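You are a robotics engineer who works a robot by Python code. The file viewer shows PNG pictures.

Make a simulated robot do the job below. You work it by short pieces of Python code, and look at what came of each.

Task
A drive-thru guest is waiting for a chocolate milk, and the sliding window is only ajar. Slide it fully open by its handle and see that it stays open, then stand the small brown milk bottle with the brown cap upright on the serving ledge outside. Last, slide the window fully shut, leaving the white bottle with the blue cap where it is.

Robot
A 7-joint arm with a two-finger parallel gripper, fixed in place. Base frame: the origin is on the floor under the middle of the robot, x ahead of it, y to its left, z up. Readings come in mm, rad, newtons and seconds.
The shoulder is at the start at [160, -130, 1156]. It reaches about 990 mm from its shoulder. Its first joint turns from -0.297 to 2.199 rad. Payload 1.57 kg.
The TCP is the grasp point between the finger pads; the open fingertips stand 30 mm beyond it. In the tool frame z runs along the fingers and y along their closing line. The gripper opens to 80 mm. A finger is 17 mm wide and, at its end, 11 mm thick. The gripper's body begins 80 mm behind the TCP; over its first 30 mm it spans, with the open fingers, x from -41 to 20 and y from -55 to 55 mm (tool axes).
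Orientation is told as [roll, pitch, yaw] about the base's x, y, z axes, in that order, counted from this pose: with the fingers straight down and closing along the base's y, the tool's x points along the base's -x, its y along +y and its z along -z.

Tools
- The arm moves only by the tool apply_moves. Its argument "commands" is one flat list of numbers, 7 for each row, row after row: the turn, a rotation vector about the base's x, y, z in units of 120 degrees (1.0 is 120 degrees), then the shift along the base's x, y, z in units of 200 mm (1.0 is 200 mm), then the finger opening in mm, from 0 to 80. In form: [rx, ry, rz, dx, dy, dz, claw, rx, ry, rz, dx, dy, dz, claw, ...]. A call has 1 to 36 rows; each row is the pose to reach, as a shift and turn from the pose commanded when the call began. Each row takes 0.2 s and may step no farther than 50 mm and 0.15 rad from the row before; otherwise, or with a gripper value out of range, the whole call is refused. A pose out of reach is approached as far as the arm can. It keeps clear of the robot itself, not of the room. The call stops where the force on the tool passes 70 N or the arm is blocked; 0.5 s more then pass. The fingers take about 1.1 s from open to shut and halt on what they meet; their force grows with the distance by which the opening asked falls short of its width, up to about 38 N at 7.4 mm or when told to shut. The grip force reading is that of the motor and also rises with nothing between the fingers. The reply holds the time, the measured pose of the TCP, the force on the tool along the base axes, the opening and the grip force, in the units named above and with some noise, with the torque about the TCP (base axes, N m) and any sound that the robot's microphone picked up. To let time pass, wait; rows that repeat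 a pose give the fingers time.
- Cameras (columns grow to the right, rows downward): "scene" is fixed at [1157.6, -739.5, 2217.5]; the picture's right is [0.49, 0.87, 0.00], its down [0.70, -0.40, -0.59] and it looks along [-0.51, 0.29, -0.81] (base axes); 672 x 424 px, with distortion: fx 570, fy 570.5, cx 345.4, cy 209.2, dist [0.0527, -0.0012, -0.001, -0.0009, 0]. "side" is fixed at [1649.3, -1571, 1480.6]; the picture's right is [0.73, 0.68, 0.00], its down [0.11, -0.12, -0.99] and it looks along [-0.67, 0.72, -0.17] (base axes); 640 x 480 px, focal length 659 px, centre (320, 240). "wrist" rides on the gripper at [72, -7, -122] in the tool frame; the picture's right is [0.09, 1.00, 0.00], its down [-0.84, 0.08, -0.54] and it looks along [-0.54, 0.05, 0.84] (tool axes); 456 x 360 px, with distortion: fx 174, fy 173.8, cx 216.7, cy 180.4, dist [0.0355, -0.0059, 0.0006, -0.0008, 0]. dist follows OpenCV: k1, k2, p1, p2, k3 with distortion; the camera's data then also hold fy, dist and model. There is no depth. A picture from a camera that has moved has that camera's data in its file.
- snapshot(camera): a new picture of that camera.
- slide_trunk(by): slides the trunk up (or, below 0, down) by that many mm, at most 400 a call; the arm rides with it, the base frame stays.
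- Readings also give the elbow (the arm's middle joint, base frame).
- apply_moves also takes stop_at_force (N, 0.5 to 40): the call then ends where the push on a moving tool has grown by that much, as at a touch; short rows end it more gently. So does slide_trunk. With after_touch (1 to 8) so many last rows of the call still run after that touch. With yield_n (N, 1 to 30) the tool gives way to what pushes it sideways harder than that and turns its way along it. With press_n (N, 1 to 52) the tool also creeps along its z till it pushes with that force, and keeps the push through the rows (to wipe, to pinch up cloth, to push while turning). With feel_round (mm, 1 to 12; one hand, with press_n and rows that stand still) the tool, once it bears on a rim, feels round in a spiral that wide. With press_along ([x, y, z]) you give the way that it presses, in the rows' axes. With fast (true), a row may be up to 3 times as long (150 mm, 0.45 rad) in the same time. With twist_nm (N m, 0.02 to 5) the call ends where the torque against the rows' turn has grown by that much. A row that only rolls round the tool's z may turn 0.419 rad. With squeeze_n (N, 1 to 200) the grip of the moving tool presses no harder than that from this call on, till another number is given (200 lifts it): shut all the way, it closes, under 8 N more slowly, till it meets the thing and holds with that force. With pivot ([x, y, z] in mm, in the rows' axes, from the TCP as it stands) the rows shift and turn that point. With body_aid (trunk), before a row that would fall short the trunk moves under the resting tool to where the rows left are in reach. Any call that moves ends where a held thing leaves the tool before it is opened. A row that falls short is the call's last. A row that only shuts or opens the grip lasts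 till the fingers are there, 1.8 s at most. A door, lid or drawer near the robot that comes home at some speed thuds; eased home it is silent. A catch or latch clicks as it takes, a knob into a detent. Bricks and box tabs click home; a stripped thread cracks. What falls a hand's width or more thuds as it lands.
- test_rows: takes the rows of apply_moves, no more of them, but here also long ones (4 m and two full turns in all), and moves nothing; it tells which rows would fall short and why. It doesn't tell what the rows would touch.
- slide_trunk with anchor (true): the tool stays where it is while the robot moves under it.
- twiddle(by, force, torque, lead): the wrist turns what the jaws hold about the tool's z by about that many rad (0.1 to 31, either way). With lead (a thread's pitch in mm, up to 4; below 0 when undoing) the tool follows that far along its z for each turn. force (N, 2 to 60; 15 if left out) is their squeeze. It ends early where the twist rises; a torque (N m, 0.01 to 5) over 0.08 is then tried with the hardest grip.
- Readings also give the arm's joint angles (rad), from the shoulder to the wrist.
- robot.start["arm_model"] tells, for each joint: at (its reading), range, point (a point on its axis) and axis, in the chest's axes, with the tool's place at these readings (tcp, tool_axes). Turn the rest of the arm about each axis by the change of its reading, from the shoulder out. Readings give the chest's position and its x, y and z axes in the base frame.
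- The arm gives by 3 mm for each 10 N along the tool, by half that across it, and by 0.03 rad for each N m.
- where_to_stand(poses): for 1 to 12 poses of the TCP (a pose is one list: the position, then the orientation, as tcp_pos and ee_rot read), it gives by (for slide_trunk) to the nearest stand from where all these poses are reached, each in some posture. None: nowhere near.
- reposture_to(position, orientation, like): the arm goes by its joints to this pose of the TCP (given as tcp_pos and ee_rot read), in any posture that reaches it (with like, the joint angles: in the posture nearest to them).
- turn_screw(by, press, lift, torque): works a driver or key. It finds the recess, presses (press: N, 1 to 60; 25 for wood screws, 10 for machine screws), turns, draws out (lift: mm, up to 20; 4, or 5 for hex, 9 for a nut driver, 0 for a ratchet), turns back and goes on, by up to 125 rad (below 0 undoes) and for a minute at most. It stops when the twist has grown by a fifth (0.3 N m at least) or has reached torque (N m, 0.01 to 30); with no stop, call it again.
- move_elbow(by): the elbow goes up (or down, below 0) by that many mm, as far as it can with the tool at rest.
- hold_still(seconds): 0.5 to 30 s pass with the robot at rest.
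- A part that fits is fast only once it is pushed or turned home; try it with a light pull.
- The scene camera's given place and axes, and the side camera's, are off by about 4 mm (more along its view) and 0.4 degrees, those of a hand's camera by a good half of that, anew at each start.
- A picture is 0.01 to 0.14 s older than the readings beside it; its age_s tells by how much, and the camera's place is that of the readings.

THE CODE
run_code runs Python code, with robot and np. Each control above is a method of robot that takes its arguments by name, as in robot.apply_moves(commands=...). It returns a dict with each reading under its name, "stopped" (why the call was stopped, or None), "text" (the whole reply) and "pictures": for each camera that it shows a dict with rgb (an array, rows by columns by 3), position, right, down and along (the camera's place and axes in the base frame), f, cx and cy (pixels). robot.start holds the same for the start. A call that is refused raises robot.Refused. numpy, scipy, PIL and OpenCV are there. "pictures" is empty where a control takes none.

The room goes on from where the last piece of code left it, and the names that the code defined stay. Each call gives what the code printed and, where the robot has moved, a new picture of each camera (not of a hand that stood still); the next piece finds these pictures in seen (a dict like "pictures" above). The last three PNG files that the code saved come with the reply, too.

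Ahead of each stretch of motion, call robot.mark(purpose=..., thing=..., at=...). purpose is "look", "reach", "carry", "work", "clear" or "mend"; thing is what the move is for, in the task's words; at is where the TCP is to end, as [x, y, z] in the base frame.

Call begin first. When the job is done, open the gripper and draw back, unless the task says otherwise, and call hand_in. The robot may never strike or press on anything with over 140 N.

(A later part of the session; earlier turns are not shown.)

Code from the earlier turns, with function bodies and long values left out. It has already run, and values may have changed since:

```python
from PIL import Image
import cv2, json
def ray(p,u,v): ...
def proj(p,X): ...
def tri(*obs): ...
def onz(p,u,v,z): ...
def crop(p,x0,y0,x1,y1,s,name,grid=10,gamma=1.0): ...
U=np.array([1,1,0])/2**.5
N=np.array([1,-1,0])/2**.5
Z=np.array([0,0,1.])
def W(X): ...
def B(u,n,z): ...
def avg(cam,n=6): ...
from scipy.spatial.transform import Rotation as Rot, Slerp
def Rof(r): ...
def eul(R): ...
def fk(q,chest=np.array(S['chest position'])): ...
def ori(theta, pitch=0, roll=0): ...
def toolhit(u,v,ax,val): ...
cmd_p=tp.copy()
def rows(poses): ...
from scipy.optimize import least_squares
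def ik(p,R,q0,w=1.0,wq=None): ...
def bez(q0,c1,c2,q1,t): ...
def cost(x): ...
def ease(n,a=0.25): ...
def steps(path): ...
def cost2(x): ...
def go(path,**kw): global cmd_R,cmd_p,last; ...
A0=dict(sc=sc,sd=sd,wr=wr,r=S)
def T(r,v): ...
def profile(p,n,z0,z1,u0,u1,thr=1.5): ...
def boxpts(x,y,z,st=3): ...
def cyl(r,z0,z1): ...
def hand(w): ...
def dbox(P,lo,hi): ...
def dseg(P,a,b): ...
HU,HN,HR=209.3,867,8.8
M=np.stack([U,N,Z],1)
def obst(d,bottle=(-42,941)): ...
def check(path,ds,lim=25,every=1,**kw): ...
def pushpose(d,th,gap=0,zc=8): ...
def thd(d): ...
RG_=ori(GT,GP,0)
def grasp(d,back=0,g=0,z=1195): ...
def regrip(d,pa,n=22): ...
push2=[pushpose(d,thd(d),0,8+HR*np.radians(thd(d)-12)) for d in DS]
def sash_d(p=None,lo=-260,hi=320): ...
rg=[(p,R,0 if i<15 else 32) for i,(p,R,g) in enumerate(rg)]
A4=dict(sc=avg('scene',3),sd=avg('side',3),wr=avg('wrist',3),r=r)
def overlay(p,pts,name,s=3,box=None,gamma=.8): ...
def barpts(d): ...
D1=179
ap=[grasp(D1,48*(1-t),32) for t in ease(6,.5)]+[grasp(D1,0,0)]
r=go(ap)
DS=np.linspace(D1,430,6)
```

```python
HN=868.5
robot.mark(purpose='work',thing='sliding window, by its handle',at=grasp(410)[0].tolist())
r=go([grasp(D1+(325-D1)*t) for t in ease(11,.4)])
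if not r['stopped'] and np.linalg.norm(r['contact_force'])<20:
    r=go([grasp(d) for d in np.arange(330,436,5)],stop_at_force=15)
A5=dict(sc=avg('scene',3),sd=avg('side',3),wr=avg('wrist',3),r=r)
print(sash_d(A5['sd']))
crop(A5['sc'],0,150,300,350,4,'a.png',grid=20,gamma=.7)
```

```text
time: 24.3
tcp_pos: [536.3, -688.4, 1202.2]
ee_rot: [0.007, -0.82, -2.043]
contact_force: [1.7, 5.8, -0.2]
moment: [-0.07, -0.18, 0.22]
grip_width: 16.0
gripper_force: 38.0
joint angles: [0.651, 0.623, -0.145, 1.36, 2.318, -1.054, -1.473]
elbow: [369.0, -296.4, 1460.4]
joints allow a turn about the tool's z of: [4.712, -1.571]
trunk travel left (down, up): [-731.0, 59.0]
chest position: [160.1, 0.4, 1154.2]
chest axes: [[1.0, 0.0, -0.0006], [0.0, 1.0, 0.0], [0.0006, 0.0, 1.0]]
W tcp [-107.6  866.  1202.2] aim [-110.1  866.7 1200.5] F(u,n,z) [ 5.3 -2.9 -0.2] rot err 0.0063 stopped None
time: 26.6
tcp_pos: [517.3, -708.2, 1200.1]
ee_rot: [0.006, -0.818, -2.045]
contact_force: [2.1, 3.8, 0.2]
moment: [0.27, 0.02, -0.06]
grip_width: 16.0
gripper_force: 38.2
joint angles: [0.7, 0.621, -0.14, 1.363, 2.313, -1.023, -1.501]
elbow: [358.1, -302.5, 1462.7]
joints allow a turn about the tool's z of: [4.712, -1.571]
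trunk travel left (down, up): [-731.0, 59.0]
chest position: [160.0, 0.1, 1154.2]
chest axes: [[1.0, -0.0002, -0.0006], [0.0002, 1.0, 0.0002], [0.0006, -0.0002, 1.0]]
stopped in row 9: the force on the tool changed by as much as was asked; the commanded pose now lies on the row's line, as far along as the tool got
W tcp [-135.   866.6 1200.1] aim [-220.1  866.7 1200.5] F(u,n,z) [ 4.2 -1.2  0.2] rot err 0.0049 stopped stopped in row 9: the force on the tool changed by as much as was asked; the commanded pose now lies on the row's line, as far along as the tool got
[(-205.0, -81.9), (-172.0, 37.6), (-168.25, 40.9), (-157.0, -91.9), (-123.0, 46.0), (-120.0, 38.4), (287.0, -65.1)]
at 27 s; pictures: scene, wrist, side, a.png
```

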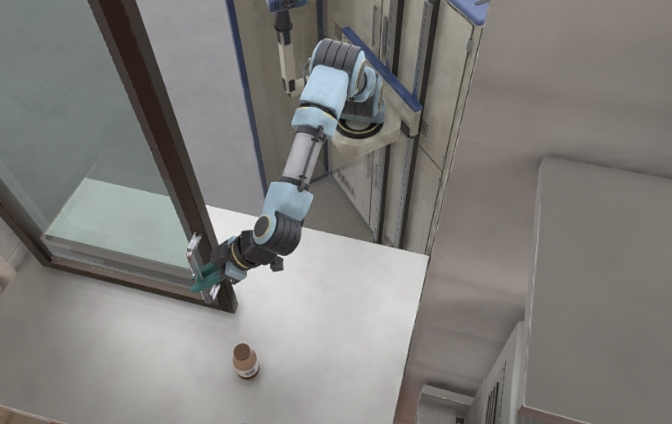

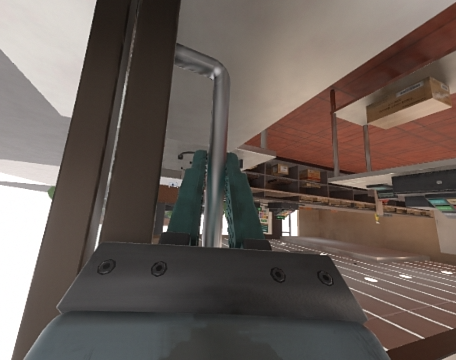

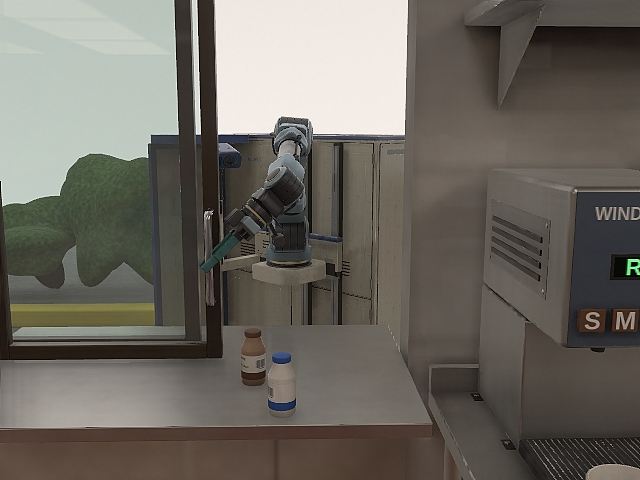

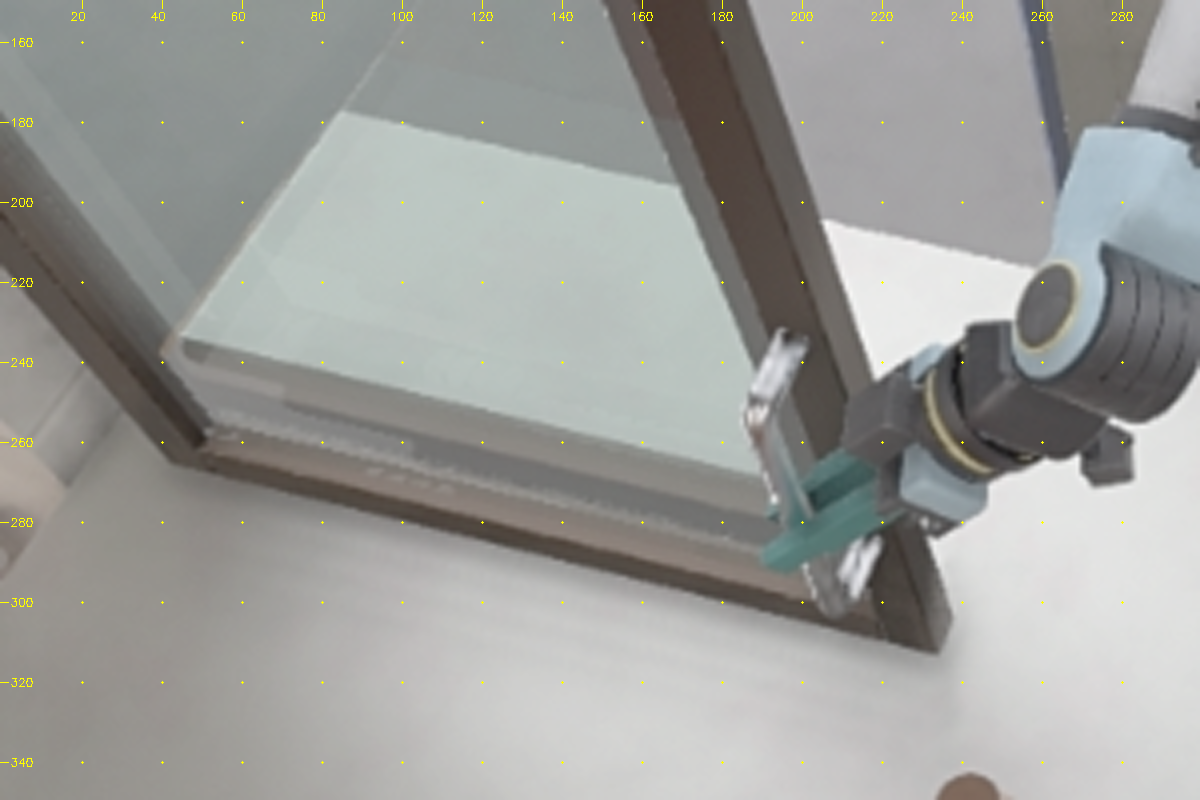

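```python
cmd_p=grasp(350)[0];cmd_R=RG_
robot.mark(purpose='work',thing='sliding window, by its handle',at=grasp(352)[0].tolist())
r=go([grasp(d) for d in np.arange(353,384,3)],stop_at_force=28)
print(sash_d())
```

```text
time: 28.6
tcp_pos: [517.2, -708.3, 1200.1]
ee_rot: [0.009, -0.813, -2.038]
contact_force: [4.6, 1.7, -0.5]
moment: [0.12, 0.07, -0.12]
grip_width: 16.0
gripper_force: 37.9
joint angles: [0.709, 0.616, -0.127, 1.367, 2.311, -1.016, -1.504]
elbow: [355.7, -306.1, 1462.6]
joints allow a turn about the tool's z of: [4.712, -1.571]
trunk travel left (down, up): [-731.0, 59.0]
chest position: [160.0, -0.0, 1154.2]
chest axes: [[1.0, -0.0003, -0.0006], [0.0003, 1.0, 0.0002], [0.0006, -0.0002, 1.0]]
stopped in row 7: the force on the tool changed by as much as was asked; the commanded pose now lies on the row's line, as far along as the tool got
W tcp [-135.1  866.6 1200.1] aim [-168.1  866.7 1200.5] F(u,n,z) [ 4.5  2.1 -0.5] rot err 0.0143 stopped stopped in row 7: the force on the tool changed by as much as was asked; the commanded pose now lies on the row's line, as far along as the tool got
[(-205.0, -81.9), (-172.0, 37.6), (-168.25, 40.9), (-157.0, -91.9), (-123.0, 46.0), (-120.0, 38.4), (287.0, -65.1)]
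at 29 s; pictures: scene, wrist, side
```

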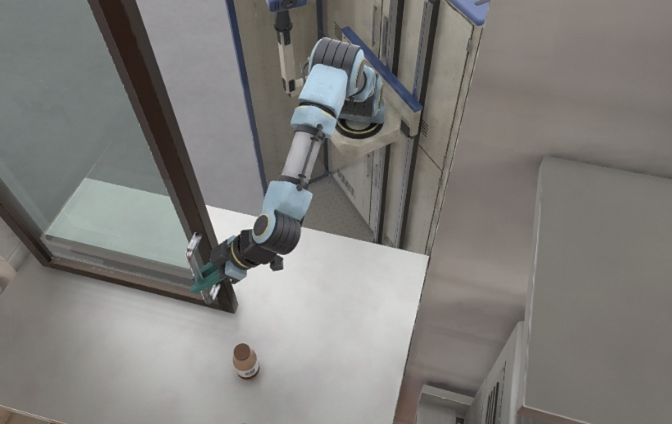

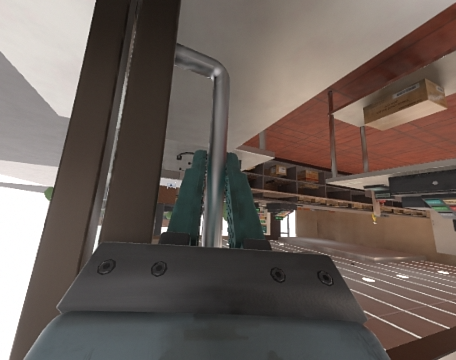

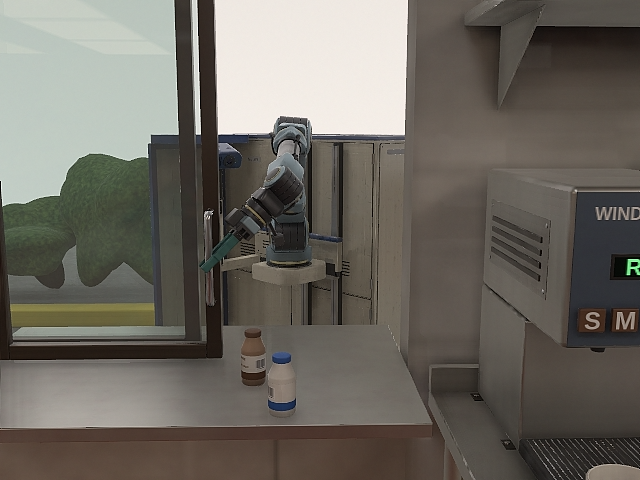

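```python
print('cap',[ (W(a),b) for a,b in [tri((A0['sc'],241.5,350.7),(A0['sd'],252.5,330.3),(A4['wr'],244.5,97))]])
DO=349.5
BU,BN=-42.5,941
RB=ori(66,38,0)
def bot(u,n,dz=0,back=0,g=0): return (B(u,n,1004+dz)-RB[:,2]*(4+back),RB,g)
cmd_p=grasp(350)[0];cmd_R=RG_
rel=[grasp(350,0,32)]
pa=grasp(350)[0];pb=bot(BU,BN,0,75)[0]
sl=Slerp([0,1],Rot.from_matrix([RG_,RB]))
from scipy.interpolate import splprep,splev,BSpline
def bsp(ctrl,n,a=.3):
    ctrl=np.array(ctrl,float);k=min(3,len(ctrl)-1);m=len(ctrl)
    kn=np.r_[np.zeros(k),np.linspace(0,1,m-k+1),np.ones(k)];s=BSpline(kn,ctrl,k)
    tt=np.linspace(0,1,600);P=s(tt);L=np.r_[0,np.cumsum(np.linalg.norm(np.diff(P,axis=0),axis=1))]
    e=ease(n,a);return s(np.interp(e*L[-1],L,tt)),e
P,e=bsp([pa,grasp(350,45)[0],grasp(350,85)[0]-Z*15,B(10,900,1200),pb+Z*50+U*15,pb],17)
tob=[(p,sl(np.clip((t-.2)/.7,0,1)).as_matrix(),32 if t<.3 else 80) for p,t in zip(P,e)]
print(steps(rel+tob));check(tob+[bot(BU,BN,0,b,80) for b in (50,25,0)],DO,lim=40)
overlay(A4['wr'],np.array([B(BU+r_*np.cos(a),BN+r_*np.sin(a),z) for a in np.linspace(0,6.28,30) for z,r_ in ((1063,18),(1020,27),(955,27))]),'a.png',7,(200,10,300,120))
```

```text
cap [(array([ -43.2,  940.1, 1062.2]), [1.5, 1.4, 1.0])]
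(np.float64(23.4), 0.015)
0 [-132.6  865.9 1202.9] d 350 [ 0.78  0.62 -0.    1.35  2.23 -1.08 -1.46]  {'sash': (7.9, 'fing'), 'glass': (25.5, 'fing'), 'handle': (7.0, 'fing')}
1 [-125.3  863.5 1209.9] d 350 [ 0.77  0.61  0.    1.35  2.24 -1.1  -1.47]  {'sash': (7.9, 'fing'), 'glass': (26.5, 'fing'), 'handle': (7.1, 'fing')}
2 [-113.2  859.8 1220.1] d 350 [ 0.75  0.6   0.    1.35  2.24 -1.12 -1.47]  {'sash': (8.2, 'fing'), 'glass': (29.7, 'fing'), 'handle': (7.1, 'fing')}
3 [ -96.1  856.  1230.8] d 350 [ 0.72  0.58  0.    1.34  2.25 -1.15 -1.47]  {'sash': (13.9, 'fing'), 'glass': (32.8, 'fing'), 'handle': (14.2, 'fing')}
4 [ -73.7  857.1 1233.9] d 350 [ 0.68  0.58  0.    1.33  2.26 -1.18 -1.45]  {'sash': (23.5, 'fing'), 'handle': (30.5, 'fing')}
5 [ -52.4  864.8 1228.3] d 350 [ 0.65  0.61  0.    1.3   2.25 -1.2  -1.43]  {'sash': (28.3, 'fing')}
6 [ -33.6  874.4 1218.5] d 350 [ 0.62  0.65  0.    1.27  2.24 -1.21 -1.41]  {}
7 [ -17.   884.  1205.1] d 350 [ 0.59  0.68  0.    1.25  2.23 -1.22 -1.39]  {}
8 [  -3.1  892.8 1188.5] d 350 [ 0.57  0.72 -0.    1.23  2.21 -1.21 -1.36]  {}
9 [   7.7  900.  1169.2] d 350 [ 0.56  0.76 -0.    1.22  2.19 -1.2  -1.33]  {}
10 [  15.5  905.7 1147.9] d 350 [ 0.55  0.8  -0.    1.22  2.17 -1.19 -1.3 ]  {}
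11 [  20.2  910.1 1125.4] d 350 [ 0.54  0.83 -0.    1.22  2.15 -1.16 -1.26]  {}
12 [  21.7  913.1 1102.7] d 350 [ 0.54  0.86 -0.    1.24  2.12 -1.14 -1.22]  {}
13 [  20.5  914.8 1082.2] d 350 [ 0.54  0.89 -0.    1.25  2.09 -1.11 -1.19]  {'brown': (35.7, 'fing')}
14 [  17.9  915.5 1066.2] d 350 [ 0.54  0.91 -0.    1.26  2.08 -1.09 -1.16]  {'brown': (28.1, 'fing')}
15 [  15.4  915.7 1056.1] d 350 [ 0.55  0.92 -0.    1.27  2.07 -1.08 -1.14]  {'brown': (25.4, 'fing')}
16 [  14.4  915.7 1052.6] d 350 [ 0.55  0.92 -0.    1.27  2.07 -1.08 -1.14]  {'brown': (24.7, 'fing')}
17 [  -3.6  923.7 1037.2] d 350 [ 0.58  0.96 -0.    1.25  2.05 -1.05 -1.14]  {'brown': (14.9, 'fing')}
18 [ -21.6  931.7 1021.9] d 350 [ 0.6   0.99 -0.    1.23  2.03 -1.02 -1.14]  {'brown': (12.8, 'fing')}
19 [ -39.6  939.7 1006.5] d 350 [ 0.63  1.02 -0.    1.2   2.01 -1.   -1.14]  {'counter': (31.3, 'fing'), 'brown': (12.8, 'fing')}
at 29 s; pictures: a.png
```

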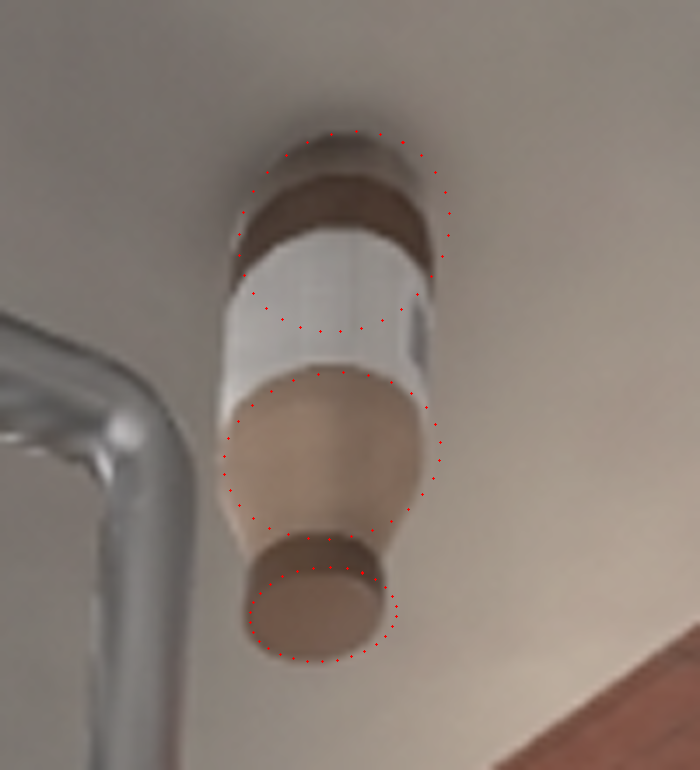

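```python
BU,BN=-43,940
pb=bot(BU,BN,0,75)[0]
P,e=bsp([pa,grasp(350,45)[0],grasp(350,85)[0]-Z*15,B(10,900,1200),pb+Z*50+U*15,pb],15)
tob=[(p,sl(np.clip((t-.2)/.7,0,1)).as_matrix(),32 if t<.38 else 80) for p,t in zip(P,e)]
robot.mark(purpose='clear',thing='window handle',at=pa.tolist())
r=go(rel)
robot.mark(purpose='reach',thing='small brown milk bottle',at=bot(BU,BN)[0].tolist())
r=go(tob)
A6=dict(sc=avg('scene',3),sd=avg('side',3),wr=avg('wrist',3),r=r)
print(sash_d(A6['sd']))
def botpts(u,n,dz=0): return np.array([B(u+r_*np.cos(a),n+r_*np.sin(a),z+dz) for a in np.linspace(0,6.28,40) for z,r_ in ((1063,17),(1020,26),(957,26))])
overlay(A6['wr'],botpts(BU,BN),'a.png',4,(80,40,360,280))
```

```text
time: 29.8
tcp_pos: [517.0, -708.1, 1200.2]
ee_rot: [0.009, -0.813, -2.038]
contact_force: [0.0, 0.1, 0.8]
mean force: [0.01, -0.24, -0.3]
moment: [0.01, 0.0, 0.02]
grip_width: 31.4
gripper_force: 0.1
joint angles: [0.709, 0.616, -0.127, 1.367, 2.309, -1.018, -1.504]
elbow: [355.7, -306.1, 1462.6]
joints allow a turn about the tool's z of: [4.712, -1.571]
trunk travel left (down, up): [-731.0, 59.0]
chest position: [160.0, -0.0, 1154.2]
chest axes: [[1.0, 0.0, -0.0005], [0.0, 1.0, 0.0003], [0.0005, -0.0003, 1.0]]
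W tcp [-135.1  866.3 1200.2] aim [-135.1  866.7 1200.5] F(u,n,z) [ 0.1 -0.1  0.8] rot err 0.0143 stopped None
time: 33.1
tcp_pos: [653.4, -638.5, 1054.8]
ee_rot: [-0.004, -0.907, -1.937]
contact_force: [0.1, -0.1, 0.4]
moment: [0.0, -0.01, -0.01]
grip_width: 79.9
gripper_force: 0.1
joint angles: [0.469, 0.918, -0.145, 1.285, 2.176, -1.014, -1.18]
elbow: [462.5, -291.9, 1369.9]
joints allow a turn about the tool's z of: [4.538, -1.92]
trunk travel left (down, up): [-731.0, 59.0]
chest position: [160.1, 0.1, 1154.4]
chest axes: [[1.0, 0.0001, -0.0006], [-0.0001, 1.0, 0.0003], [0.0006, -0.0003, 1.0]]
W tcp [  10.5  913.5 1054.8] aim [  13.9  914.7 1052.6] F(u,n,z) [0.  0.1 0.4] rot err 0.0038 stopped None
[(-205.0, -81.8), (-172.0, 37.5), (-168.25, 40.8), (-157.0, -91.8), (-123.0, 45.9), (-120.0, 38.4), (287.0, -65.2)]
at 33 s; pictures: scene, wrist, side, a.png
```

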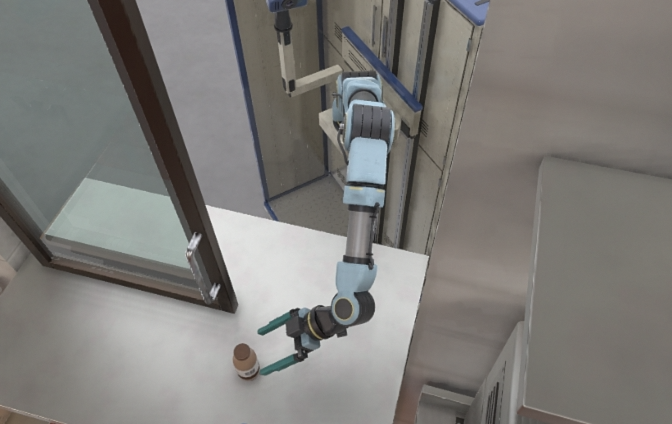

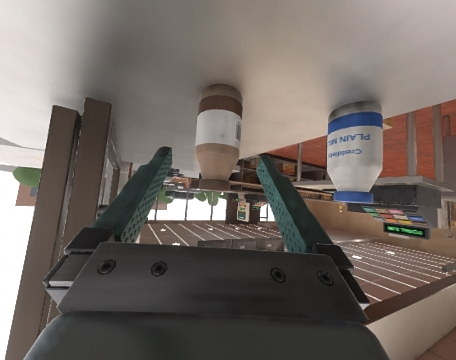

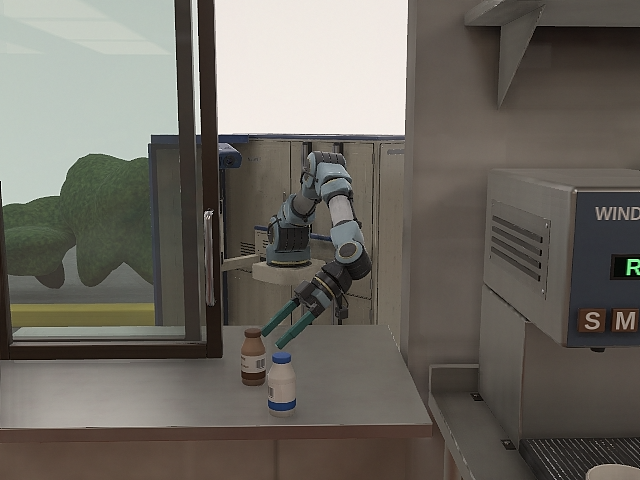

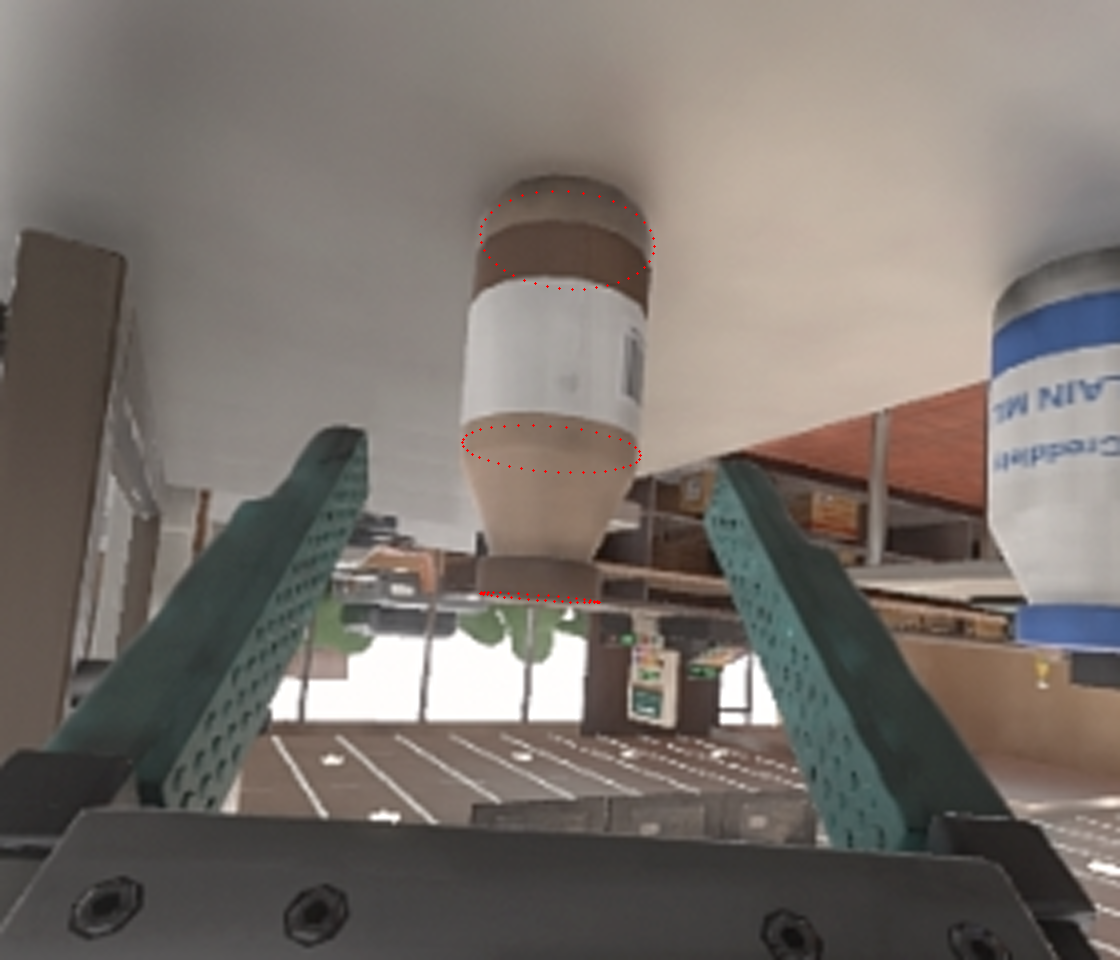

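```python
cmd_p=cmd_p+B(-2.7,-0.6,1.0)
BU,BN=-42.7,940.6
ap=[bot(BU,BN,-2,75*(1-t),80) for t in ease(7,.5)]+[bot(BU,BN,-2,0,0)]
robot.mark(purpose='reach',thing='small brown milk bottle',at=ap[-1][0].tolist())
r=go(ap,squeeze_n=20)
zg=r['tcp_pos'][2]
LU,LN=-10,632
P,e=bsp([bot(BU,BN,-2)[0],bot(BU,BN,30)[0],bot(BU+8,BN-40,42)[0],bot(LU,LN+50,42)[0],bot(LU,LN,32)[0],bot(LU,LN,5)[0]],19)
carry=[(p,RB,0) for p in P]
print(steps(carry));check(carry,DO,lim=70,every=2,bottle=None)
print(robot.test_rows(commands=rows(carry+[bot(LU,LN,-10),bot(LU,LN,0,90,80)]))['text'])
```

```text
time: 36.5
tcp_pos: [637.4, -692.2, 1003.4]
ee_rot: [0.0, -0.906, -1.939]
contact_force: [0.8, -0.1, 0.3]
moment: [0.0, -0.06, -0.02]
grip_width: 50.8
gripper_force: 19.4
joint angles: [0.555, 1.028, -0.147, 1.211, 2.138, -0.932, -1.175]
elbow: [467.8, -326.9, 1328.5]
joints allow a turn about the tool's z of: [4.538, -1.92]
trunk travel left (down, up): [-731.0, 59.0]
chest position: [160.1, -0.0, 1154.4]
chest axes: [[1.0, 0.0, -0.0006], [0.0, 1.0, 0.0004], [0.0006, -0.0004, 1.0]]
W tcp [ -38.7  940.2 1003.4] aim [ -39.8  939.3 1004.5] F(u,n,z) [0.5 0.6 0.3] rot err 0.0023 stopped None
(np.float64(23.5), 0.0)
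0 [ -39.8  939.2 1007.7] d 350 [ 0.63  1.02 -0.    1.21  2.02 -1.   -1.14]  {'counter': (32.5, 'fing')}
2 [ -38.3  931.1 1030.1] d 350 [ 0.63  0.97  0.    1.25  2.02 -1.01 -1.15]  {'counter': (54.9, 'fing')}
4 [ -32.5  893.1 1043.7] d 350 [ 0.61  0.86 -0.    1.42  1.99 -0.99 -1.06]  {'counter': (68.5, 'fing')}
6 [ -26.4  846.6 1046.8] d 350 [ 0.59  0.77 -0.    1.62  1.94 -0.97 -0.95]  {}
8 [ -20.9  799.9 1047.7] d 350 [ 0.56  0.69 -0.    1.79  1.9  -0.96 -0.84]  {}
10 [ -15.8  753.1 1047.5] d 350 [ 0.53  0.61 -0.    1.94  1.86 -0.95 -0.73]  {}
12 [ -11.4  706.3 1046. ] d 350 [ 0.49  0.55  0.    2.09  1.83 -0.94 -0.63]  {}
14 [  -8.2  661.  1041.3] d 350 [ 0.45  0.5   0.    2.23  1.8  -0.94 -0.52]  {'counter': (66.2, 'fing')}
16 [  -7.1  633.1 1023.8] d 350 [ 0.43  0.51 -0.    2.31  1.76 -0.93 -0.41]  {'counter': (48.7, 'fing')}
18 [  -7.1  630.7 1011.5] d 350 [ 0.42  0.54 -0.    2.31  1.74 -0.92 -0.36]  {'counter': (36.3, 'fing')}
every row is in reach
at 37 s; pictures: scene, wrist, side
```

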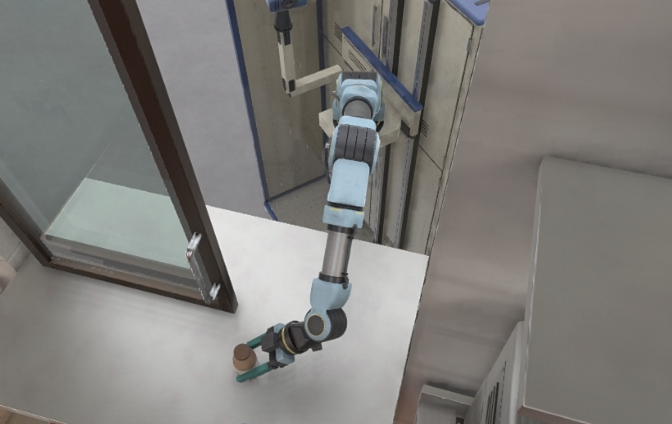

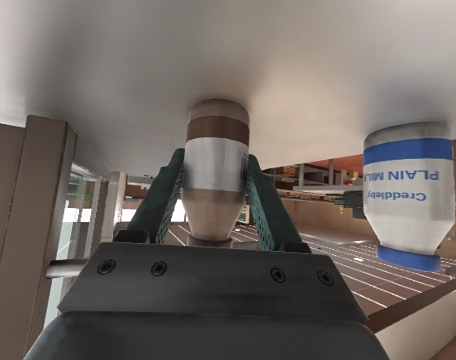

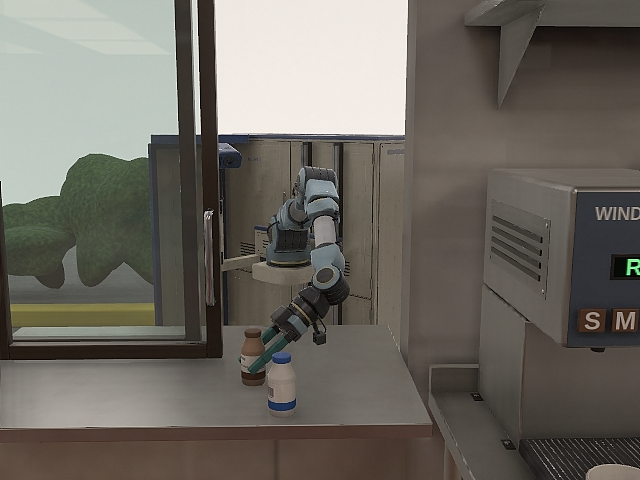

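```python
robot.mark(purpose='carry',thing='small brown milk bottle',at=bot(LU,LN,-2)[0].tolist())
r=go(carry)
A7=dict(sc=avg('scene',3),sd=avg('side',3),wr=avg('wrist',3),r=r)
dz=r['tcp_pos'][2]-zg;print(dz)
overlay(A7['wr'],botpts(LU,LN,dz),'a.png',4,(80,40,360,280))
overlay(A7['sd'],botpts(LU,LN,dz),'b.png',8,(230,250,360,360))
```

```text
time: 40.6
tcp_pos: [442.0, -450.8, 1011.6]
ee_rot: [0.0, -0.906, -1.939]
contact_force: [1.0, 0.3, -2.6]
moment: [0.02, -0.04, 0.02]
grip_width: 50.7
gripper_force: 18.5
joint angles: [0.199, 0.552, -0.258, 2.318, 1.803, -0.798, -0.396]
elbow: [397.4, -187.8, 1477.4]
joints allow a turn about the tool's z of: [3.491, -2.618]
trunk travel left (down, up): [-731.0, 59.0]
chest position: [160.0, 0.3, 1154.7]
chest axes: [[1.0, 0.0, -0.0005], [0.0, 1.0, 0.0001], [0.0005, -0.0001, 1.0]]
W tcp [  -6.2  631.3 1011.6] aim [  -7.1  630.7 1011.5] F(u,n,z) [ 0.9  0.5 -2.6] rot err 0.0023 stopped None
8.200000000000045
at 41 s; pictures: scene, wrist, side, a.png, b.png
```

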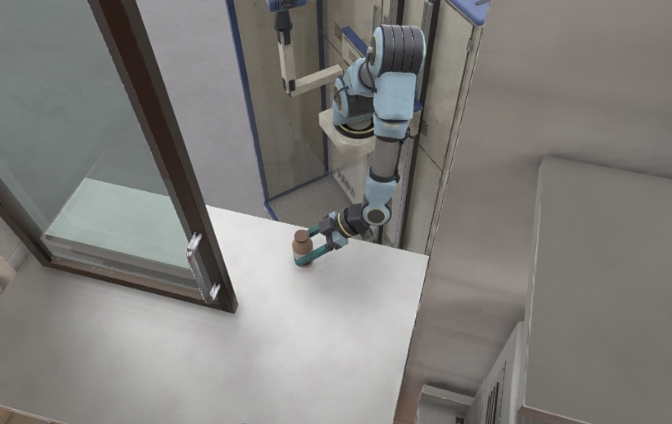

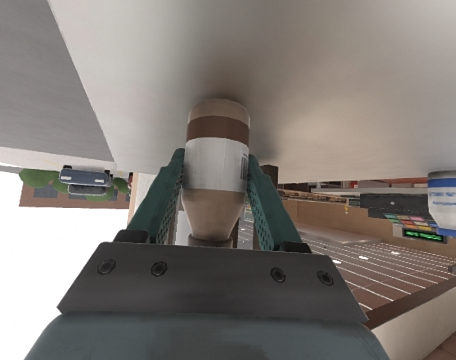

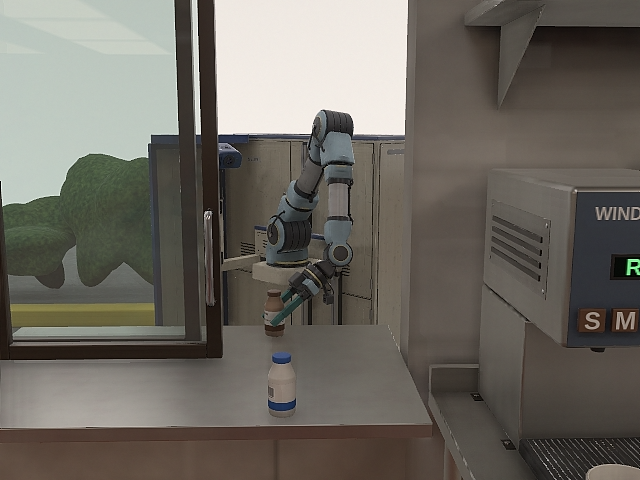

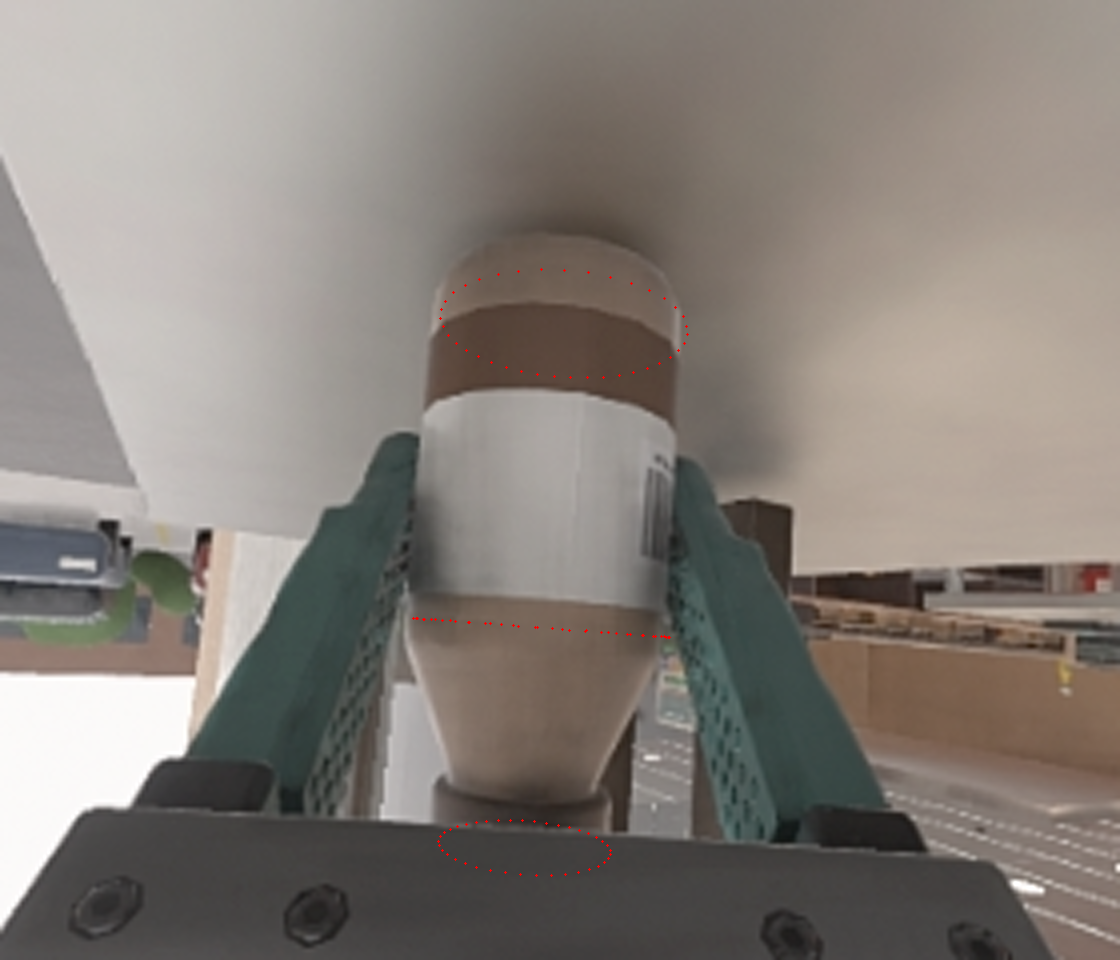

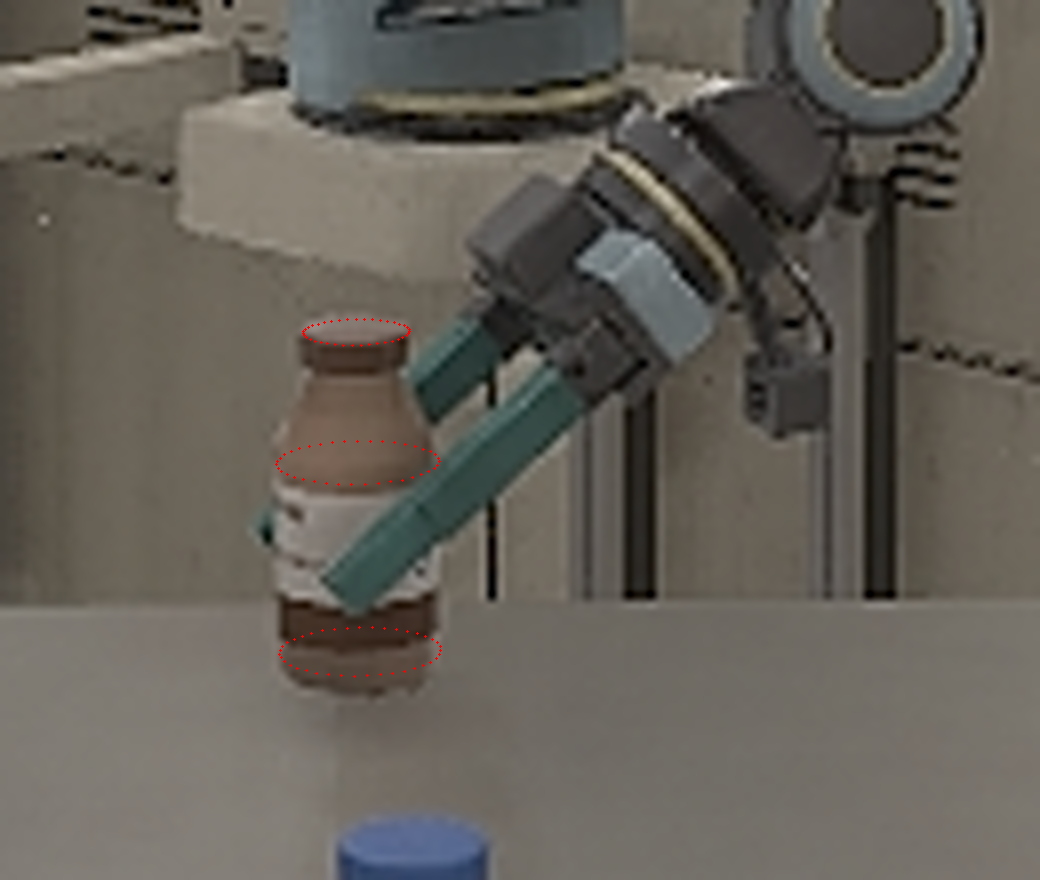

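```python
r=go([bot(LU,LN,z) for z in (2.5,0,-1.5,-3,-4.5,-6,-7.5,-9)],stop_at_force=3.5)
print('dz',r['tcp_pos'][2]-zg)
pa=cmd_p.copy();cmd_R=RB
sl=Slerp([0,1],Rot.from_matrix([RB,RG_]))
P,e=bsp([pa,pa-RB[:,2]*40+Z*10,pa-RB[:,2]*60+Z*90,B(10,760,1220),grasp(DO,125)[0]-Z*35+N*8,grasp(DO,75)[0]-Z*10,grasp(DO,48)[0]],17)
back=[(p,sl(np.clip((t-.2)/.6,0,1)).as_matrix(),80 if t<.35 else 32) for p,t in zip(P,e)]
print(steps(back));check(back,DO,lim=45,bottle=(LU,LN))
```

```text
time: 42.4
tcp_pos: [441.3, -449.4, 1003.5]
ee_rot: [0.0, -0.906, -1.939]
contact_force: [-0.2, -1.1, -1.1]
moment: [0.02, -0.01, -0.03]
grip_width: 50.7
gripper_force: 18.7
joint angles: [0.197, 0.572, -0.258, 2.318, 1.789, -0.791, -0.37]
elbow: [402.4, -189.9, 1471.0]
joints allow a turn about the tool's z of: [3.491, -2.618]
trunk travel left (down, up): [-731.0, 59.0]
chest position: [160.0, 0.3, 1154.7]
chest axes: [[1.0, 0.0, -0.0005], [0.0, 1.0, 0.0], [0.0005, 0.0, 1.0]]
stopped in row 6: the force on the tool changed by as much as was asked; the commanded pose now lies on the row's line, as far along as the tool got
W tcp [  -5.7  629.8 1003.5] aim [ -7.1 630.7 997.5] F(u,n,z) [-0.9  0.6 -1.1] rot err 0.0023 stopped stopped in row 6: the force on the tool changed by as much as was asked; the commanded pose now lies on the row's line, as far along as the tool got
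dz 0.10000000000002274
(np.float64(33.3), 0.017)
0 [  -2.7  628.5 1007.3] d 350 [ 0.41  0.55 -0.    2.32  1.74 -0.92 -0.35]  {'counter': (32.2, 'fing'), 'brown': (12.7, 'fing')}
1 [   5.5  624.9 1019.2] d 350 [ 0.39  0.52  0.    2.32  1.78 -0.94 -0.38]  {'counter': (44.1, 'fing'), 'brown': (12.8, 'fing')}
2 [  15.7  621.  1039.7] d 350 [ 0.36  0.47  0.    2.31  1.85 -0.96 -0.45]  {'brown': (12.6, 'fing')}
3 [  24.4  620.2 1067.6] d 350 [ 0.34  0.4   0.    2.3   1.92 -0.99 -0.54]  {'brown': (13.0, 'fing')}
4 [  28.8  626.4 1099.3] d 350 [ 0.34  0.34  0.    2.25  1.99 -1.03 -0.65]  {'brown': (22.2, 'fing')}
5 [  29.   641.5 1128.9] d 350 [ 0.36  0.3   0.    2.18  2.05 -1.07 -0.77]  {'brown': (40.0, 'fing')}
6 [  26.4  663.5 1153.6] d 350 [ 0.39  0.29 -0.    2.09  2.09 -1.1  -0.88]  {}
7 [  21.7  689.2 1174.3] d 350 [ 0.42  0.31 -0.    1.99  2.13 -1.12 -0.98]  {}
8 [  15.2  716.6 1192.1] d 350 [ 0.46  0.34 -0.    1.88  2.16 -1.14 -1.07]  {}
9 [   6.6  744.7 1207.7] d 350 [ 0.49  0.37 -0.    1.77  2.19 -1.17 -1.15]  {}
10 [  -4.6  772.9 1221.6] d 350 [ 0.53  0.42 -0.    1.65  2.22 -1.19 -1.23]  {}
11 [ -19.4  800.3 1233.2] d 350 [ 0.57  0.46 -0.    1.53  2.24 -1.21 -1.31]  {}
12 [ -38.7  825.3 1241.6] d 350 [ 0.62  0.51 -0.    1.43  2.26 -1.22 -1.39]  {}
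13 [ -61.9  842.8 1244. ] d 350 [ 0.66  0.55 -0.    1.36  2.26 -1.21 -1.44]  {'sash': (27.1, 'fing')}
14 [ -83.2  850.7 1240.1] d 350 [ 0.7   0.56 -0.    1.35  2.26 -1.18 -1.46]  {'sash': (12.8, 'fing'), 'glass': (38.2, 'fing'), 'handle': (26.6, 'fing')}
15 [ -96.7  854.4 1235.1] d 350 [ 0.72  0.57 -0.    1.34  2.26 -1.16 -1.47]  {'sash': (12.1, 'fing'), 'glass': (31.1, 'fing'), 'handle': (15.2, 'fing')}
16 [-101.2  855.8 1233.2] d 350 [ 0.73  0.58 -0.    1.34  2.26 -1.15 -1.48]  {'sash': (12.1, 'fing'), 'glass': (30.0, 'fing'), 'handle': (12.0, 'fing')}
at 42 s; pictures: scene, wrist, side
```

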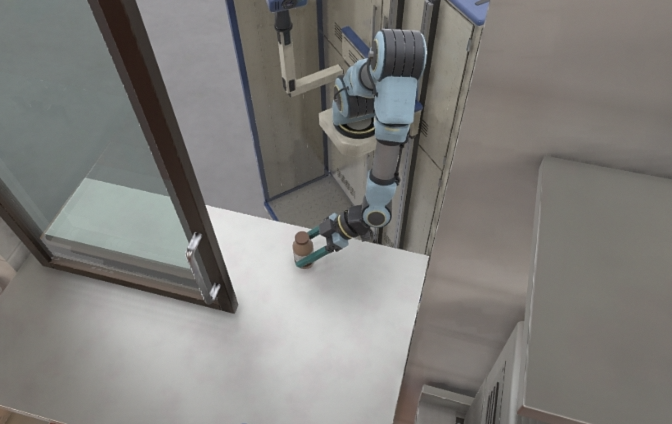

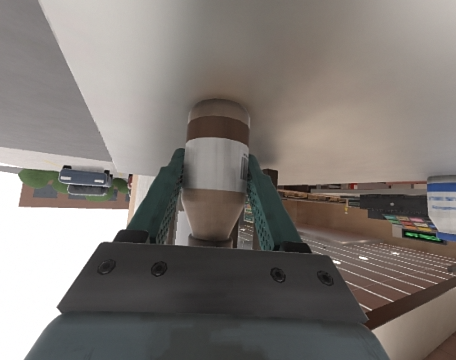

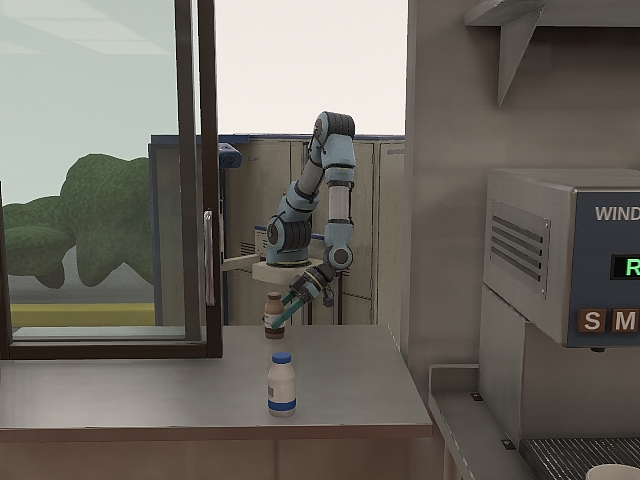

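```python
RC=ori(73,52,0)
def grasp2(d,back=0,g=0,z=1215): return (B(HU-d,HN,z)-RC[:,2]*(13+back),RC,g)
for d in (DO,135):
    check([grasp2(d,b,32) for b in (0,20,42)],d,lim=40)
def hand_c(w):
    h=w/2
    f=np.vstack([boxpts((-8.5,8.5),(h,h+11),(-8,30),6),boxpts((-8.5,8.5),(h,h+15),(-80,-8),8)])
    return np.vstack([f,f*[1,-1,1],boxpts((-22,22),(-41,41),(-122,-80),14),boxpts((-41,-20),(-15,15),(-122,-80),14),cyl(37,-160,-120)[::5],boxpts((30,98),(-24,10),(-155,-115),17)])
HC={0:hand_c(0),32:hand_c(32)}
D2=133
RP=ori(4,14,0)
def stile(d,nlead,gap=0,z=1215):
    c=RP@np.array([-8.5,11,30]); c2=RP@np.array([-8.5,-11,30]); c=c if c@U>c2@U else c2
    return (B(192-d-gap,nlead,z)-c,RP,0)
x0=np.r_[grasp2(D2)[0]@M,73,52];x1=np.r_[stile(D2,786,14)[0]@M,4,14]
def spl(C):
    C=np.array(C);m=len(C);return BSpline(np.r_[np.zeros(3),np.linspace(0,1,m-2),np.ones(3)],C,3)
tt=np.linspace(0,1,36);OB=obst(D2,(LU,LN))
def costx(c):
    X=spl(np.vstack([x0,c.reshape(-1,5),x1]))(tt);res=[]
    for t,xx in zip(tt,X):
        R=ori(xx[3],xx[4],0);p=M@xx[:3];Pn=(p+HC[32 if t<.62 else 0]@R.T)@M;w=((p-225*R[:,2])@M)[None]
        m=min(1,t/.25)
        res+=[30*max(0,16-min(OB['wall'](w)[0]-50,OB['wall'](Pn).min())),30*max(0,6+5*m-OB['sash'](Pn).min()),30*max(0,6+4*m-OB['handle'](Pn).min())]
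    Xs=X*[1,1,1,2.5,2.5]
    return np.r_[res,np.diff(Xs,axis=0).ravel(),6*np.diff(Xs,2,axis=0).ravel()]
e0=226-D2
c0=np.array([[x0[0]+25,x0[1]-7,1250,73,55],[e0+30,850,1260,65,58],[e0+45,810,1260,45,55],[e0+30,760,1250,30,42],[e0-30,745,1235,12,25]])
s=least_squares(costx,c0.ravel(),max_nfev=40);CX=np.vstack([x0,s.x.reshape(-1,5),x1]);print(CX.round(1))
def exitpath(n=18):
    sp=spl(CX);t_=np.linspace(0,1,400);X=sp(t_)*[1,1,1,2.5,2.5];L=np.r_[0,np.cumsum(np.linalg.norm(np.diff(X,axis=0),axis=1))]
    T_=np.interp(ease(n,.3)*L[-1],L,t_)
    return [(M@xx[:3],ori(xx[3],xx[4],0),32 if t<.4 else 0) for t,xx in zip(T_,sp(T_))]
ex=exitpath();check([(p,R,32 if i<11 else 0) for i,(p,R,g) in enumerate(ex)],D2,lim=40,bottle=(LU,LN))
DS=np.linspace(D2,-73.5,4);check([stile(d,804) for d in DS],DS,lim=60,bottle=(LU,LN))
```

```text
0 [-132.5  866.2 1225.2] d 350 [ 0.82  0.62  0.    1.21  2.45 -1.16 -1.66]  {'sash': (8.6, 'fing'), 'glass': (25.8, 'fing'), 'handle': (7.2, 'fing')}
1 [-120.8  862.6 1241. ] d 350 [ 0.8   0.61  0.    1.2   2.46 -1.19 -1.67]  {'sash': (8.6, 'fing'), 'glass': (28.0, 'fing'), 'handle': (7.2, 'fing')}
2 [-107.8  858.6 1258.3] d 350 [ 0.78  0.59  0.    1.18  2.47 -1.23 -1.67]  {'sash': (8.9, 'fing'), 'glass': (29.8, 'fing'), 'handle': (9.4, 'fing')}
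0 [  82.   866.2 1225.2] d 135 [ 0.49  0.71  0.    1.06  2.47 -1.42 -1.44]  {'wall': (37.0, 'wrist'), 'sash': (8.6, 'fing'), 'glass': (25.8, 'fing'), 'handle': (7.2, 'fing')}
1 [  93.7  862.6 1241. ] d 135 [ 0.46  0.71  0.    1.02  2.47 -1.46 -1.45]  {'wall': (25.3, 'wrist'), 'sash': (8.6, 'fing'), 'glass': (28.0, 'fing'), 'handle': (7.2, 'fing')}
2 [ 106.7  858.6 1258.3] d 135 [ 0.44  0.71  0.    0.97  2.48 -1.51 -1.47]  {'wall': (12.3, 'wrist'), 'sash': (8.9, 'fing'), 'glass': (29.8, 'fing'), 'handle': (9.4, 'fing')}
[[  84.   866.2 1225.2   73.    52. ]
 [ 107.   857.8 1227.6   70.7   54.9]
 [ 136.7  852.9 1232.4   62.3   61.1]
 [ 146.   802.9 1232.5   46.8   58.6]
 [ 127.5  755.5 1226.4   28.7   40.3]
 [  67.   748.  1218.1   12.    22.8]
 [  36.2  754.1 1214.     4.    14. ]]
0 [  86.9  865.1 1225.5] d 133 [ 0.48  0.71  0.    1.05  2.47 -1.42 -1.44]  {'wall': (33.5, 'wrist'), 'sash': (8.3, 'fing'), 'glass': (25.7, 'fing'), 'handle': (7.1, 'fing')}
1 [  95.2  862.3 1226.5] d 133 [ 0.47  0.7   0.    1.06  2.5  -1.41 -1.46]  {'wall': (29.4, 'wrist'), 'sash': (7.9, 'fing'), 'glass': (27.1, 'fing'), 'handle': (7.1, 'fing')}
2 [ 107.8  858.1 1228. ] d 133 [ 0.46  0.69  0.    1.08  2.53 -1.4  -1.49]  {'wall': (24.2, 'wrist'), 'sash': (8.0, 'fing'), 'glass': (30.6, 'fing'), 'handle': (8.4, 'fing')}
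3 [ 122.2  852.2 1230. ] d 133 [ 0.45  0.66  0.    1.11  2.57 -1.36 -1.54]  {'wall': (20.3, 'wrist'), 'sash': (12.6, 'fing'), 'glass': (34.2, 'fing'), 'handle': (19.2, 'fing')}
4 [ 134.3  841.3 1231.7] d 133 [ 0.43  0.6   0.    1.19  2.59 -1.29 -1.61]  {'wall': (18.5, 'wrist'), 'sash': (11.0, 'fing'), 'glass': (38.3, 'fing'), 'handle': (33.7, 'fing')}
5 [ 140.4  825.2 1232.2] d 133 [ 0.42  0.53  0.    1.31  2.58 -1.2  -1.66]  {'wall': (17.9, 'wrist'), 'sash': (13.2, 'fing'), 'glass': (39.5, 'fing')}
6 [ 141.7  808.3 1231.8] d 133 [ 0.4   0.46  0.    1.44  2.53 -1.11 -1.67]  {'wall': (18.7, 'wrist'), 'sash': (13.2, 'fing'), 'glass': (39.3, 'fing')}
7 [ 139.6  792.7 1230.7] d 133 [ 0.38  0.39 -0.    1.58  2.44 -1.   -1.66]  {'wall': (30.0, 'wrist'), 'sash': (10.9, 'fing'), 'glass': (38.7, 'fing')}
8 [ 134.2  779.2 1229.1] d 133 [ 0.37  0.32 -0.    1.72  2.31 -0.9  -1.6 ]  {'sash': (12.9, 'fing'), 'glass': (37.8, 'fing')}
9 [ 125.5  768.5 1227.2] d 133 [ 0.36  0.26 -0.    1.86  2.13 -0.79 -1.5 ]  {'sash': (14.2, 'fing'), 'glass': (36.1, 'fing')}
10 [ 113.9  760.7 1225.1] d 133 [ 0.38  0.21 -0.    1.98  1.91 -0.69 -1.36]  {'sash': (17.8, 'fing'), 'glass': (33.7, 'fing')}
11 [ 100.2  755.5 1222.9] d 133 [ 0.41  0.17 -0.    2.1   1.63 -0.62 -1.16]  {'sash': (11.4, 'fing'), 'glass': (30.5, 'fing')}
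12 [  85.1  752.4 1220.7] d 133 [ 0.45  0.15 -0.    2.2   1.29 -0.57 -0.9 ]  {'sash': (12.2, 'fing'), 'glass': (27.1, 'fing')}
13 [  69.9  751.2 1218.6] d 133 [ 0.52  0.13  0.    2.28  0.92 -0.58 -0.62]  {'sash': (13.2, 'fing'), 'glass': (24.1, 'fing')}
14 [  56.2  751.5 1216.7] d 133 [ 0.58  0.14  0.    2.34  0.61 -0.63 -0.39]  {'sash': (13.0, 'fing'), 'glass': (23.0, 'fing')}
15 [  45.4  752.6 1215.2] d 133 [ 0.64  0.15  0.    2.37  0.39 -0.69 -0.23]  {'sash': (13.6, 'fing'), 'glass': (22.2, 'fing')}
16 [  38.6  753.7 1214.3] d 133 [ 0.68  0.16 -0.    2.39  0.27 -0.74 -0.15]  {'sash': (16.5, 'fing'), 'glass': (21.3, 'fing')}
17 [  36.2  754.1 1214. ] d 133 [ 0.69  0.17 -0.    2.4   0.23 -0.76 -0.13]  {'sash': (17.8, 'fing'), 'glass': (21.0, 'fing')}
0 [  50.2  772.1 1214. ] d 133 [ 0.66  0.21 -0.    2.34  0.28 -0.75 -0.16]  {'sash': (-0.4, 'fing'), 'glass': (3.0, 'fing'), 'handle': (58.0, 'fing')}
1 [ 119.   772.1 1214. ] d 64 [ 0.47  0.23  0.    2.3   0.55 -0.77 -0.31]  {'sash': (-0.4, 'fing'), 'glass': (3.0, 'fing'), 'handle': (58.0, 'fing')}
2 [ 187.9  772.1 1214. ] d -5 [ 0.31  0.28  0.    2.22  0.77 -0.81 -0.45]  {'sash': (-0.4, 'fing'), 'glass': (3.0, 'fing'), 'handle': (58.0, 'fing')}
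3 [ 256.7  772.1 1214. ] d -74 [ 0.16  0.35  0.    2.11  0.97 -0.85 -0.57]  {'wall': (24.8, 'fing'), 'sash': (-0.4, 'fing'), 'glass': (3.0, 'fing'), 'handle': (58.0, 'fing')}
at 42 s; pictures: none, as the robot has not moved
```

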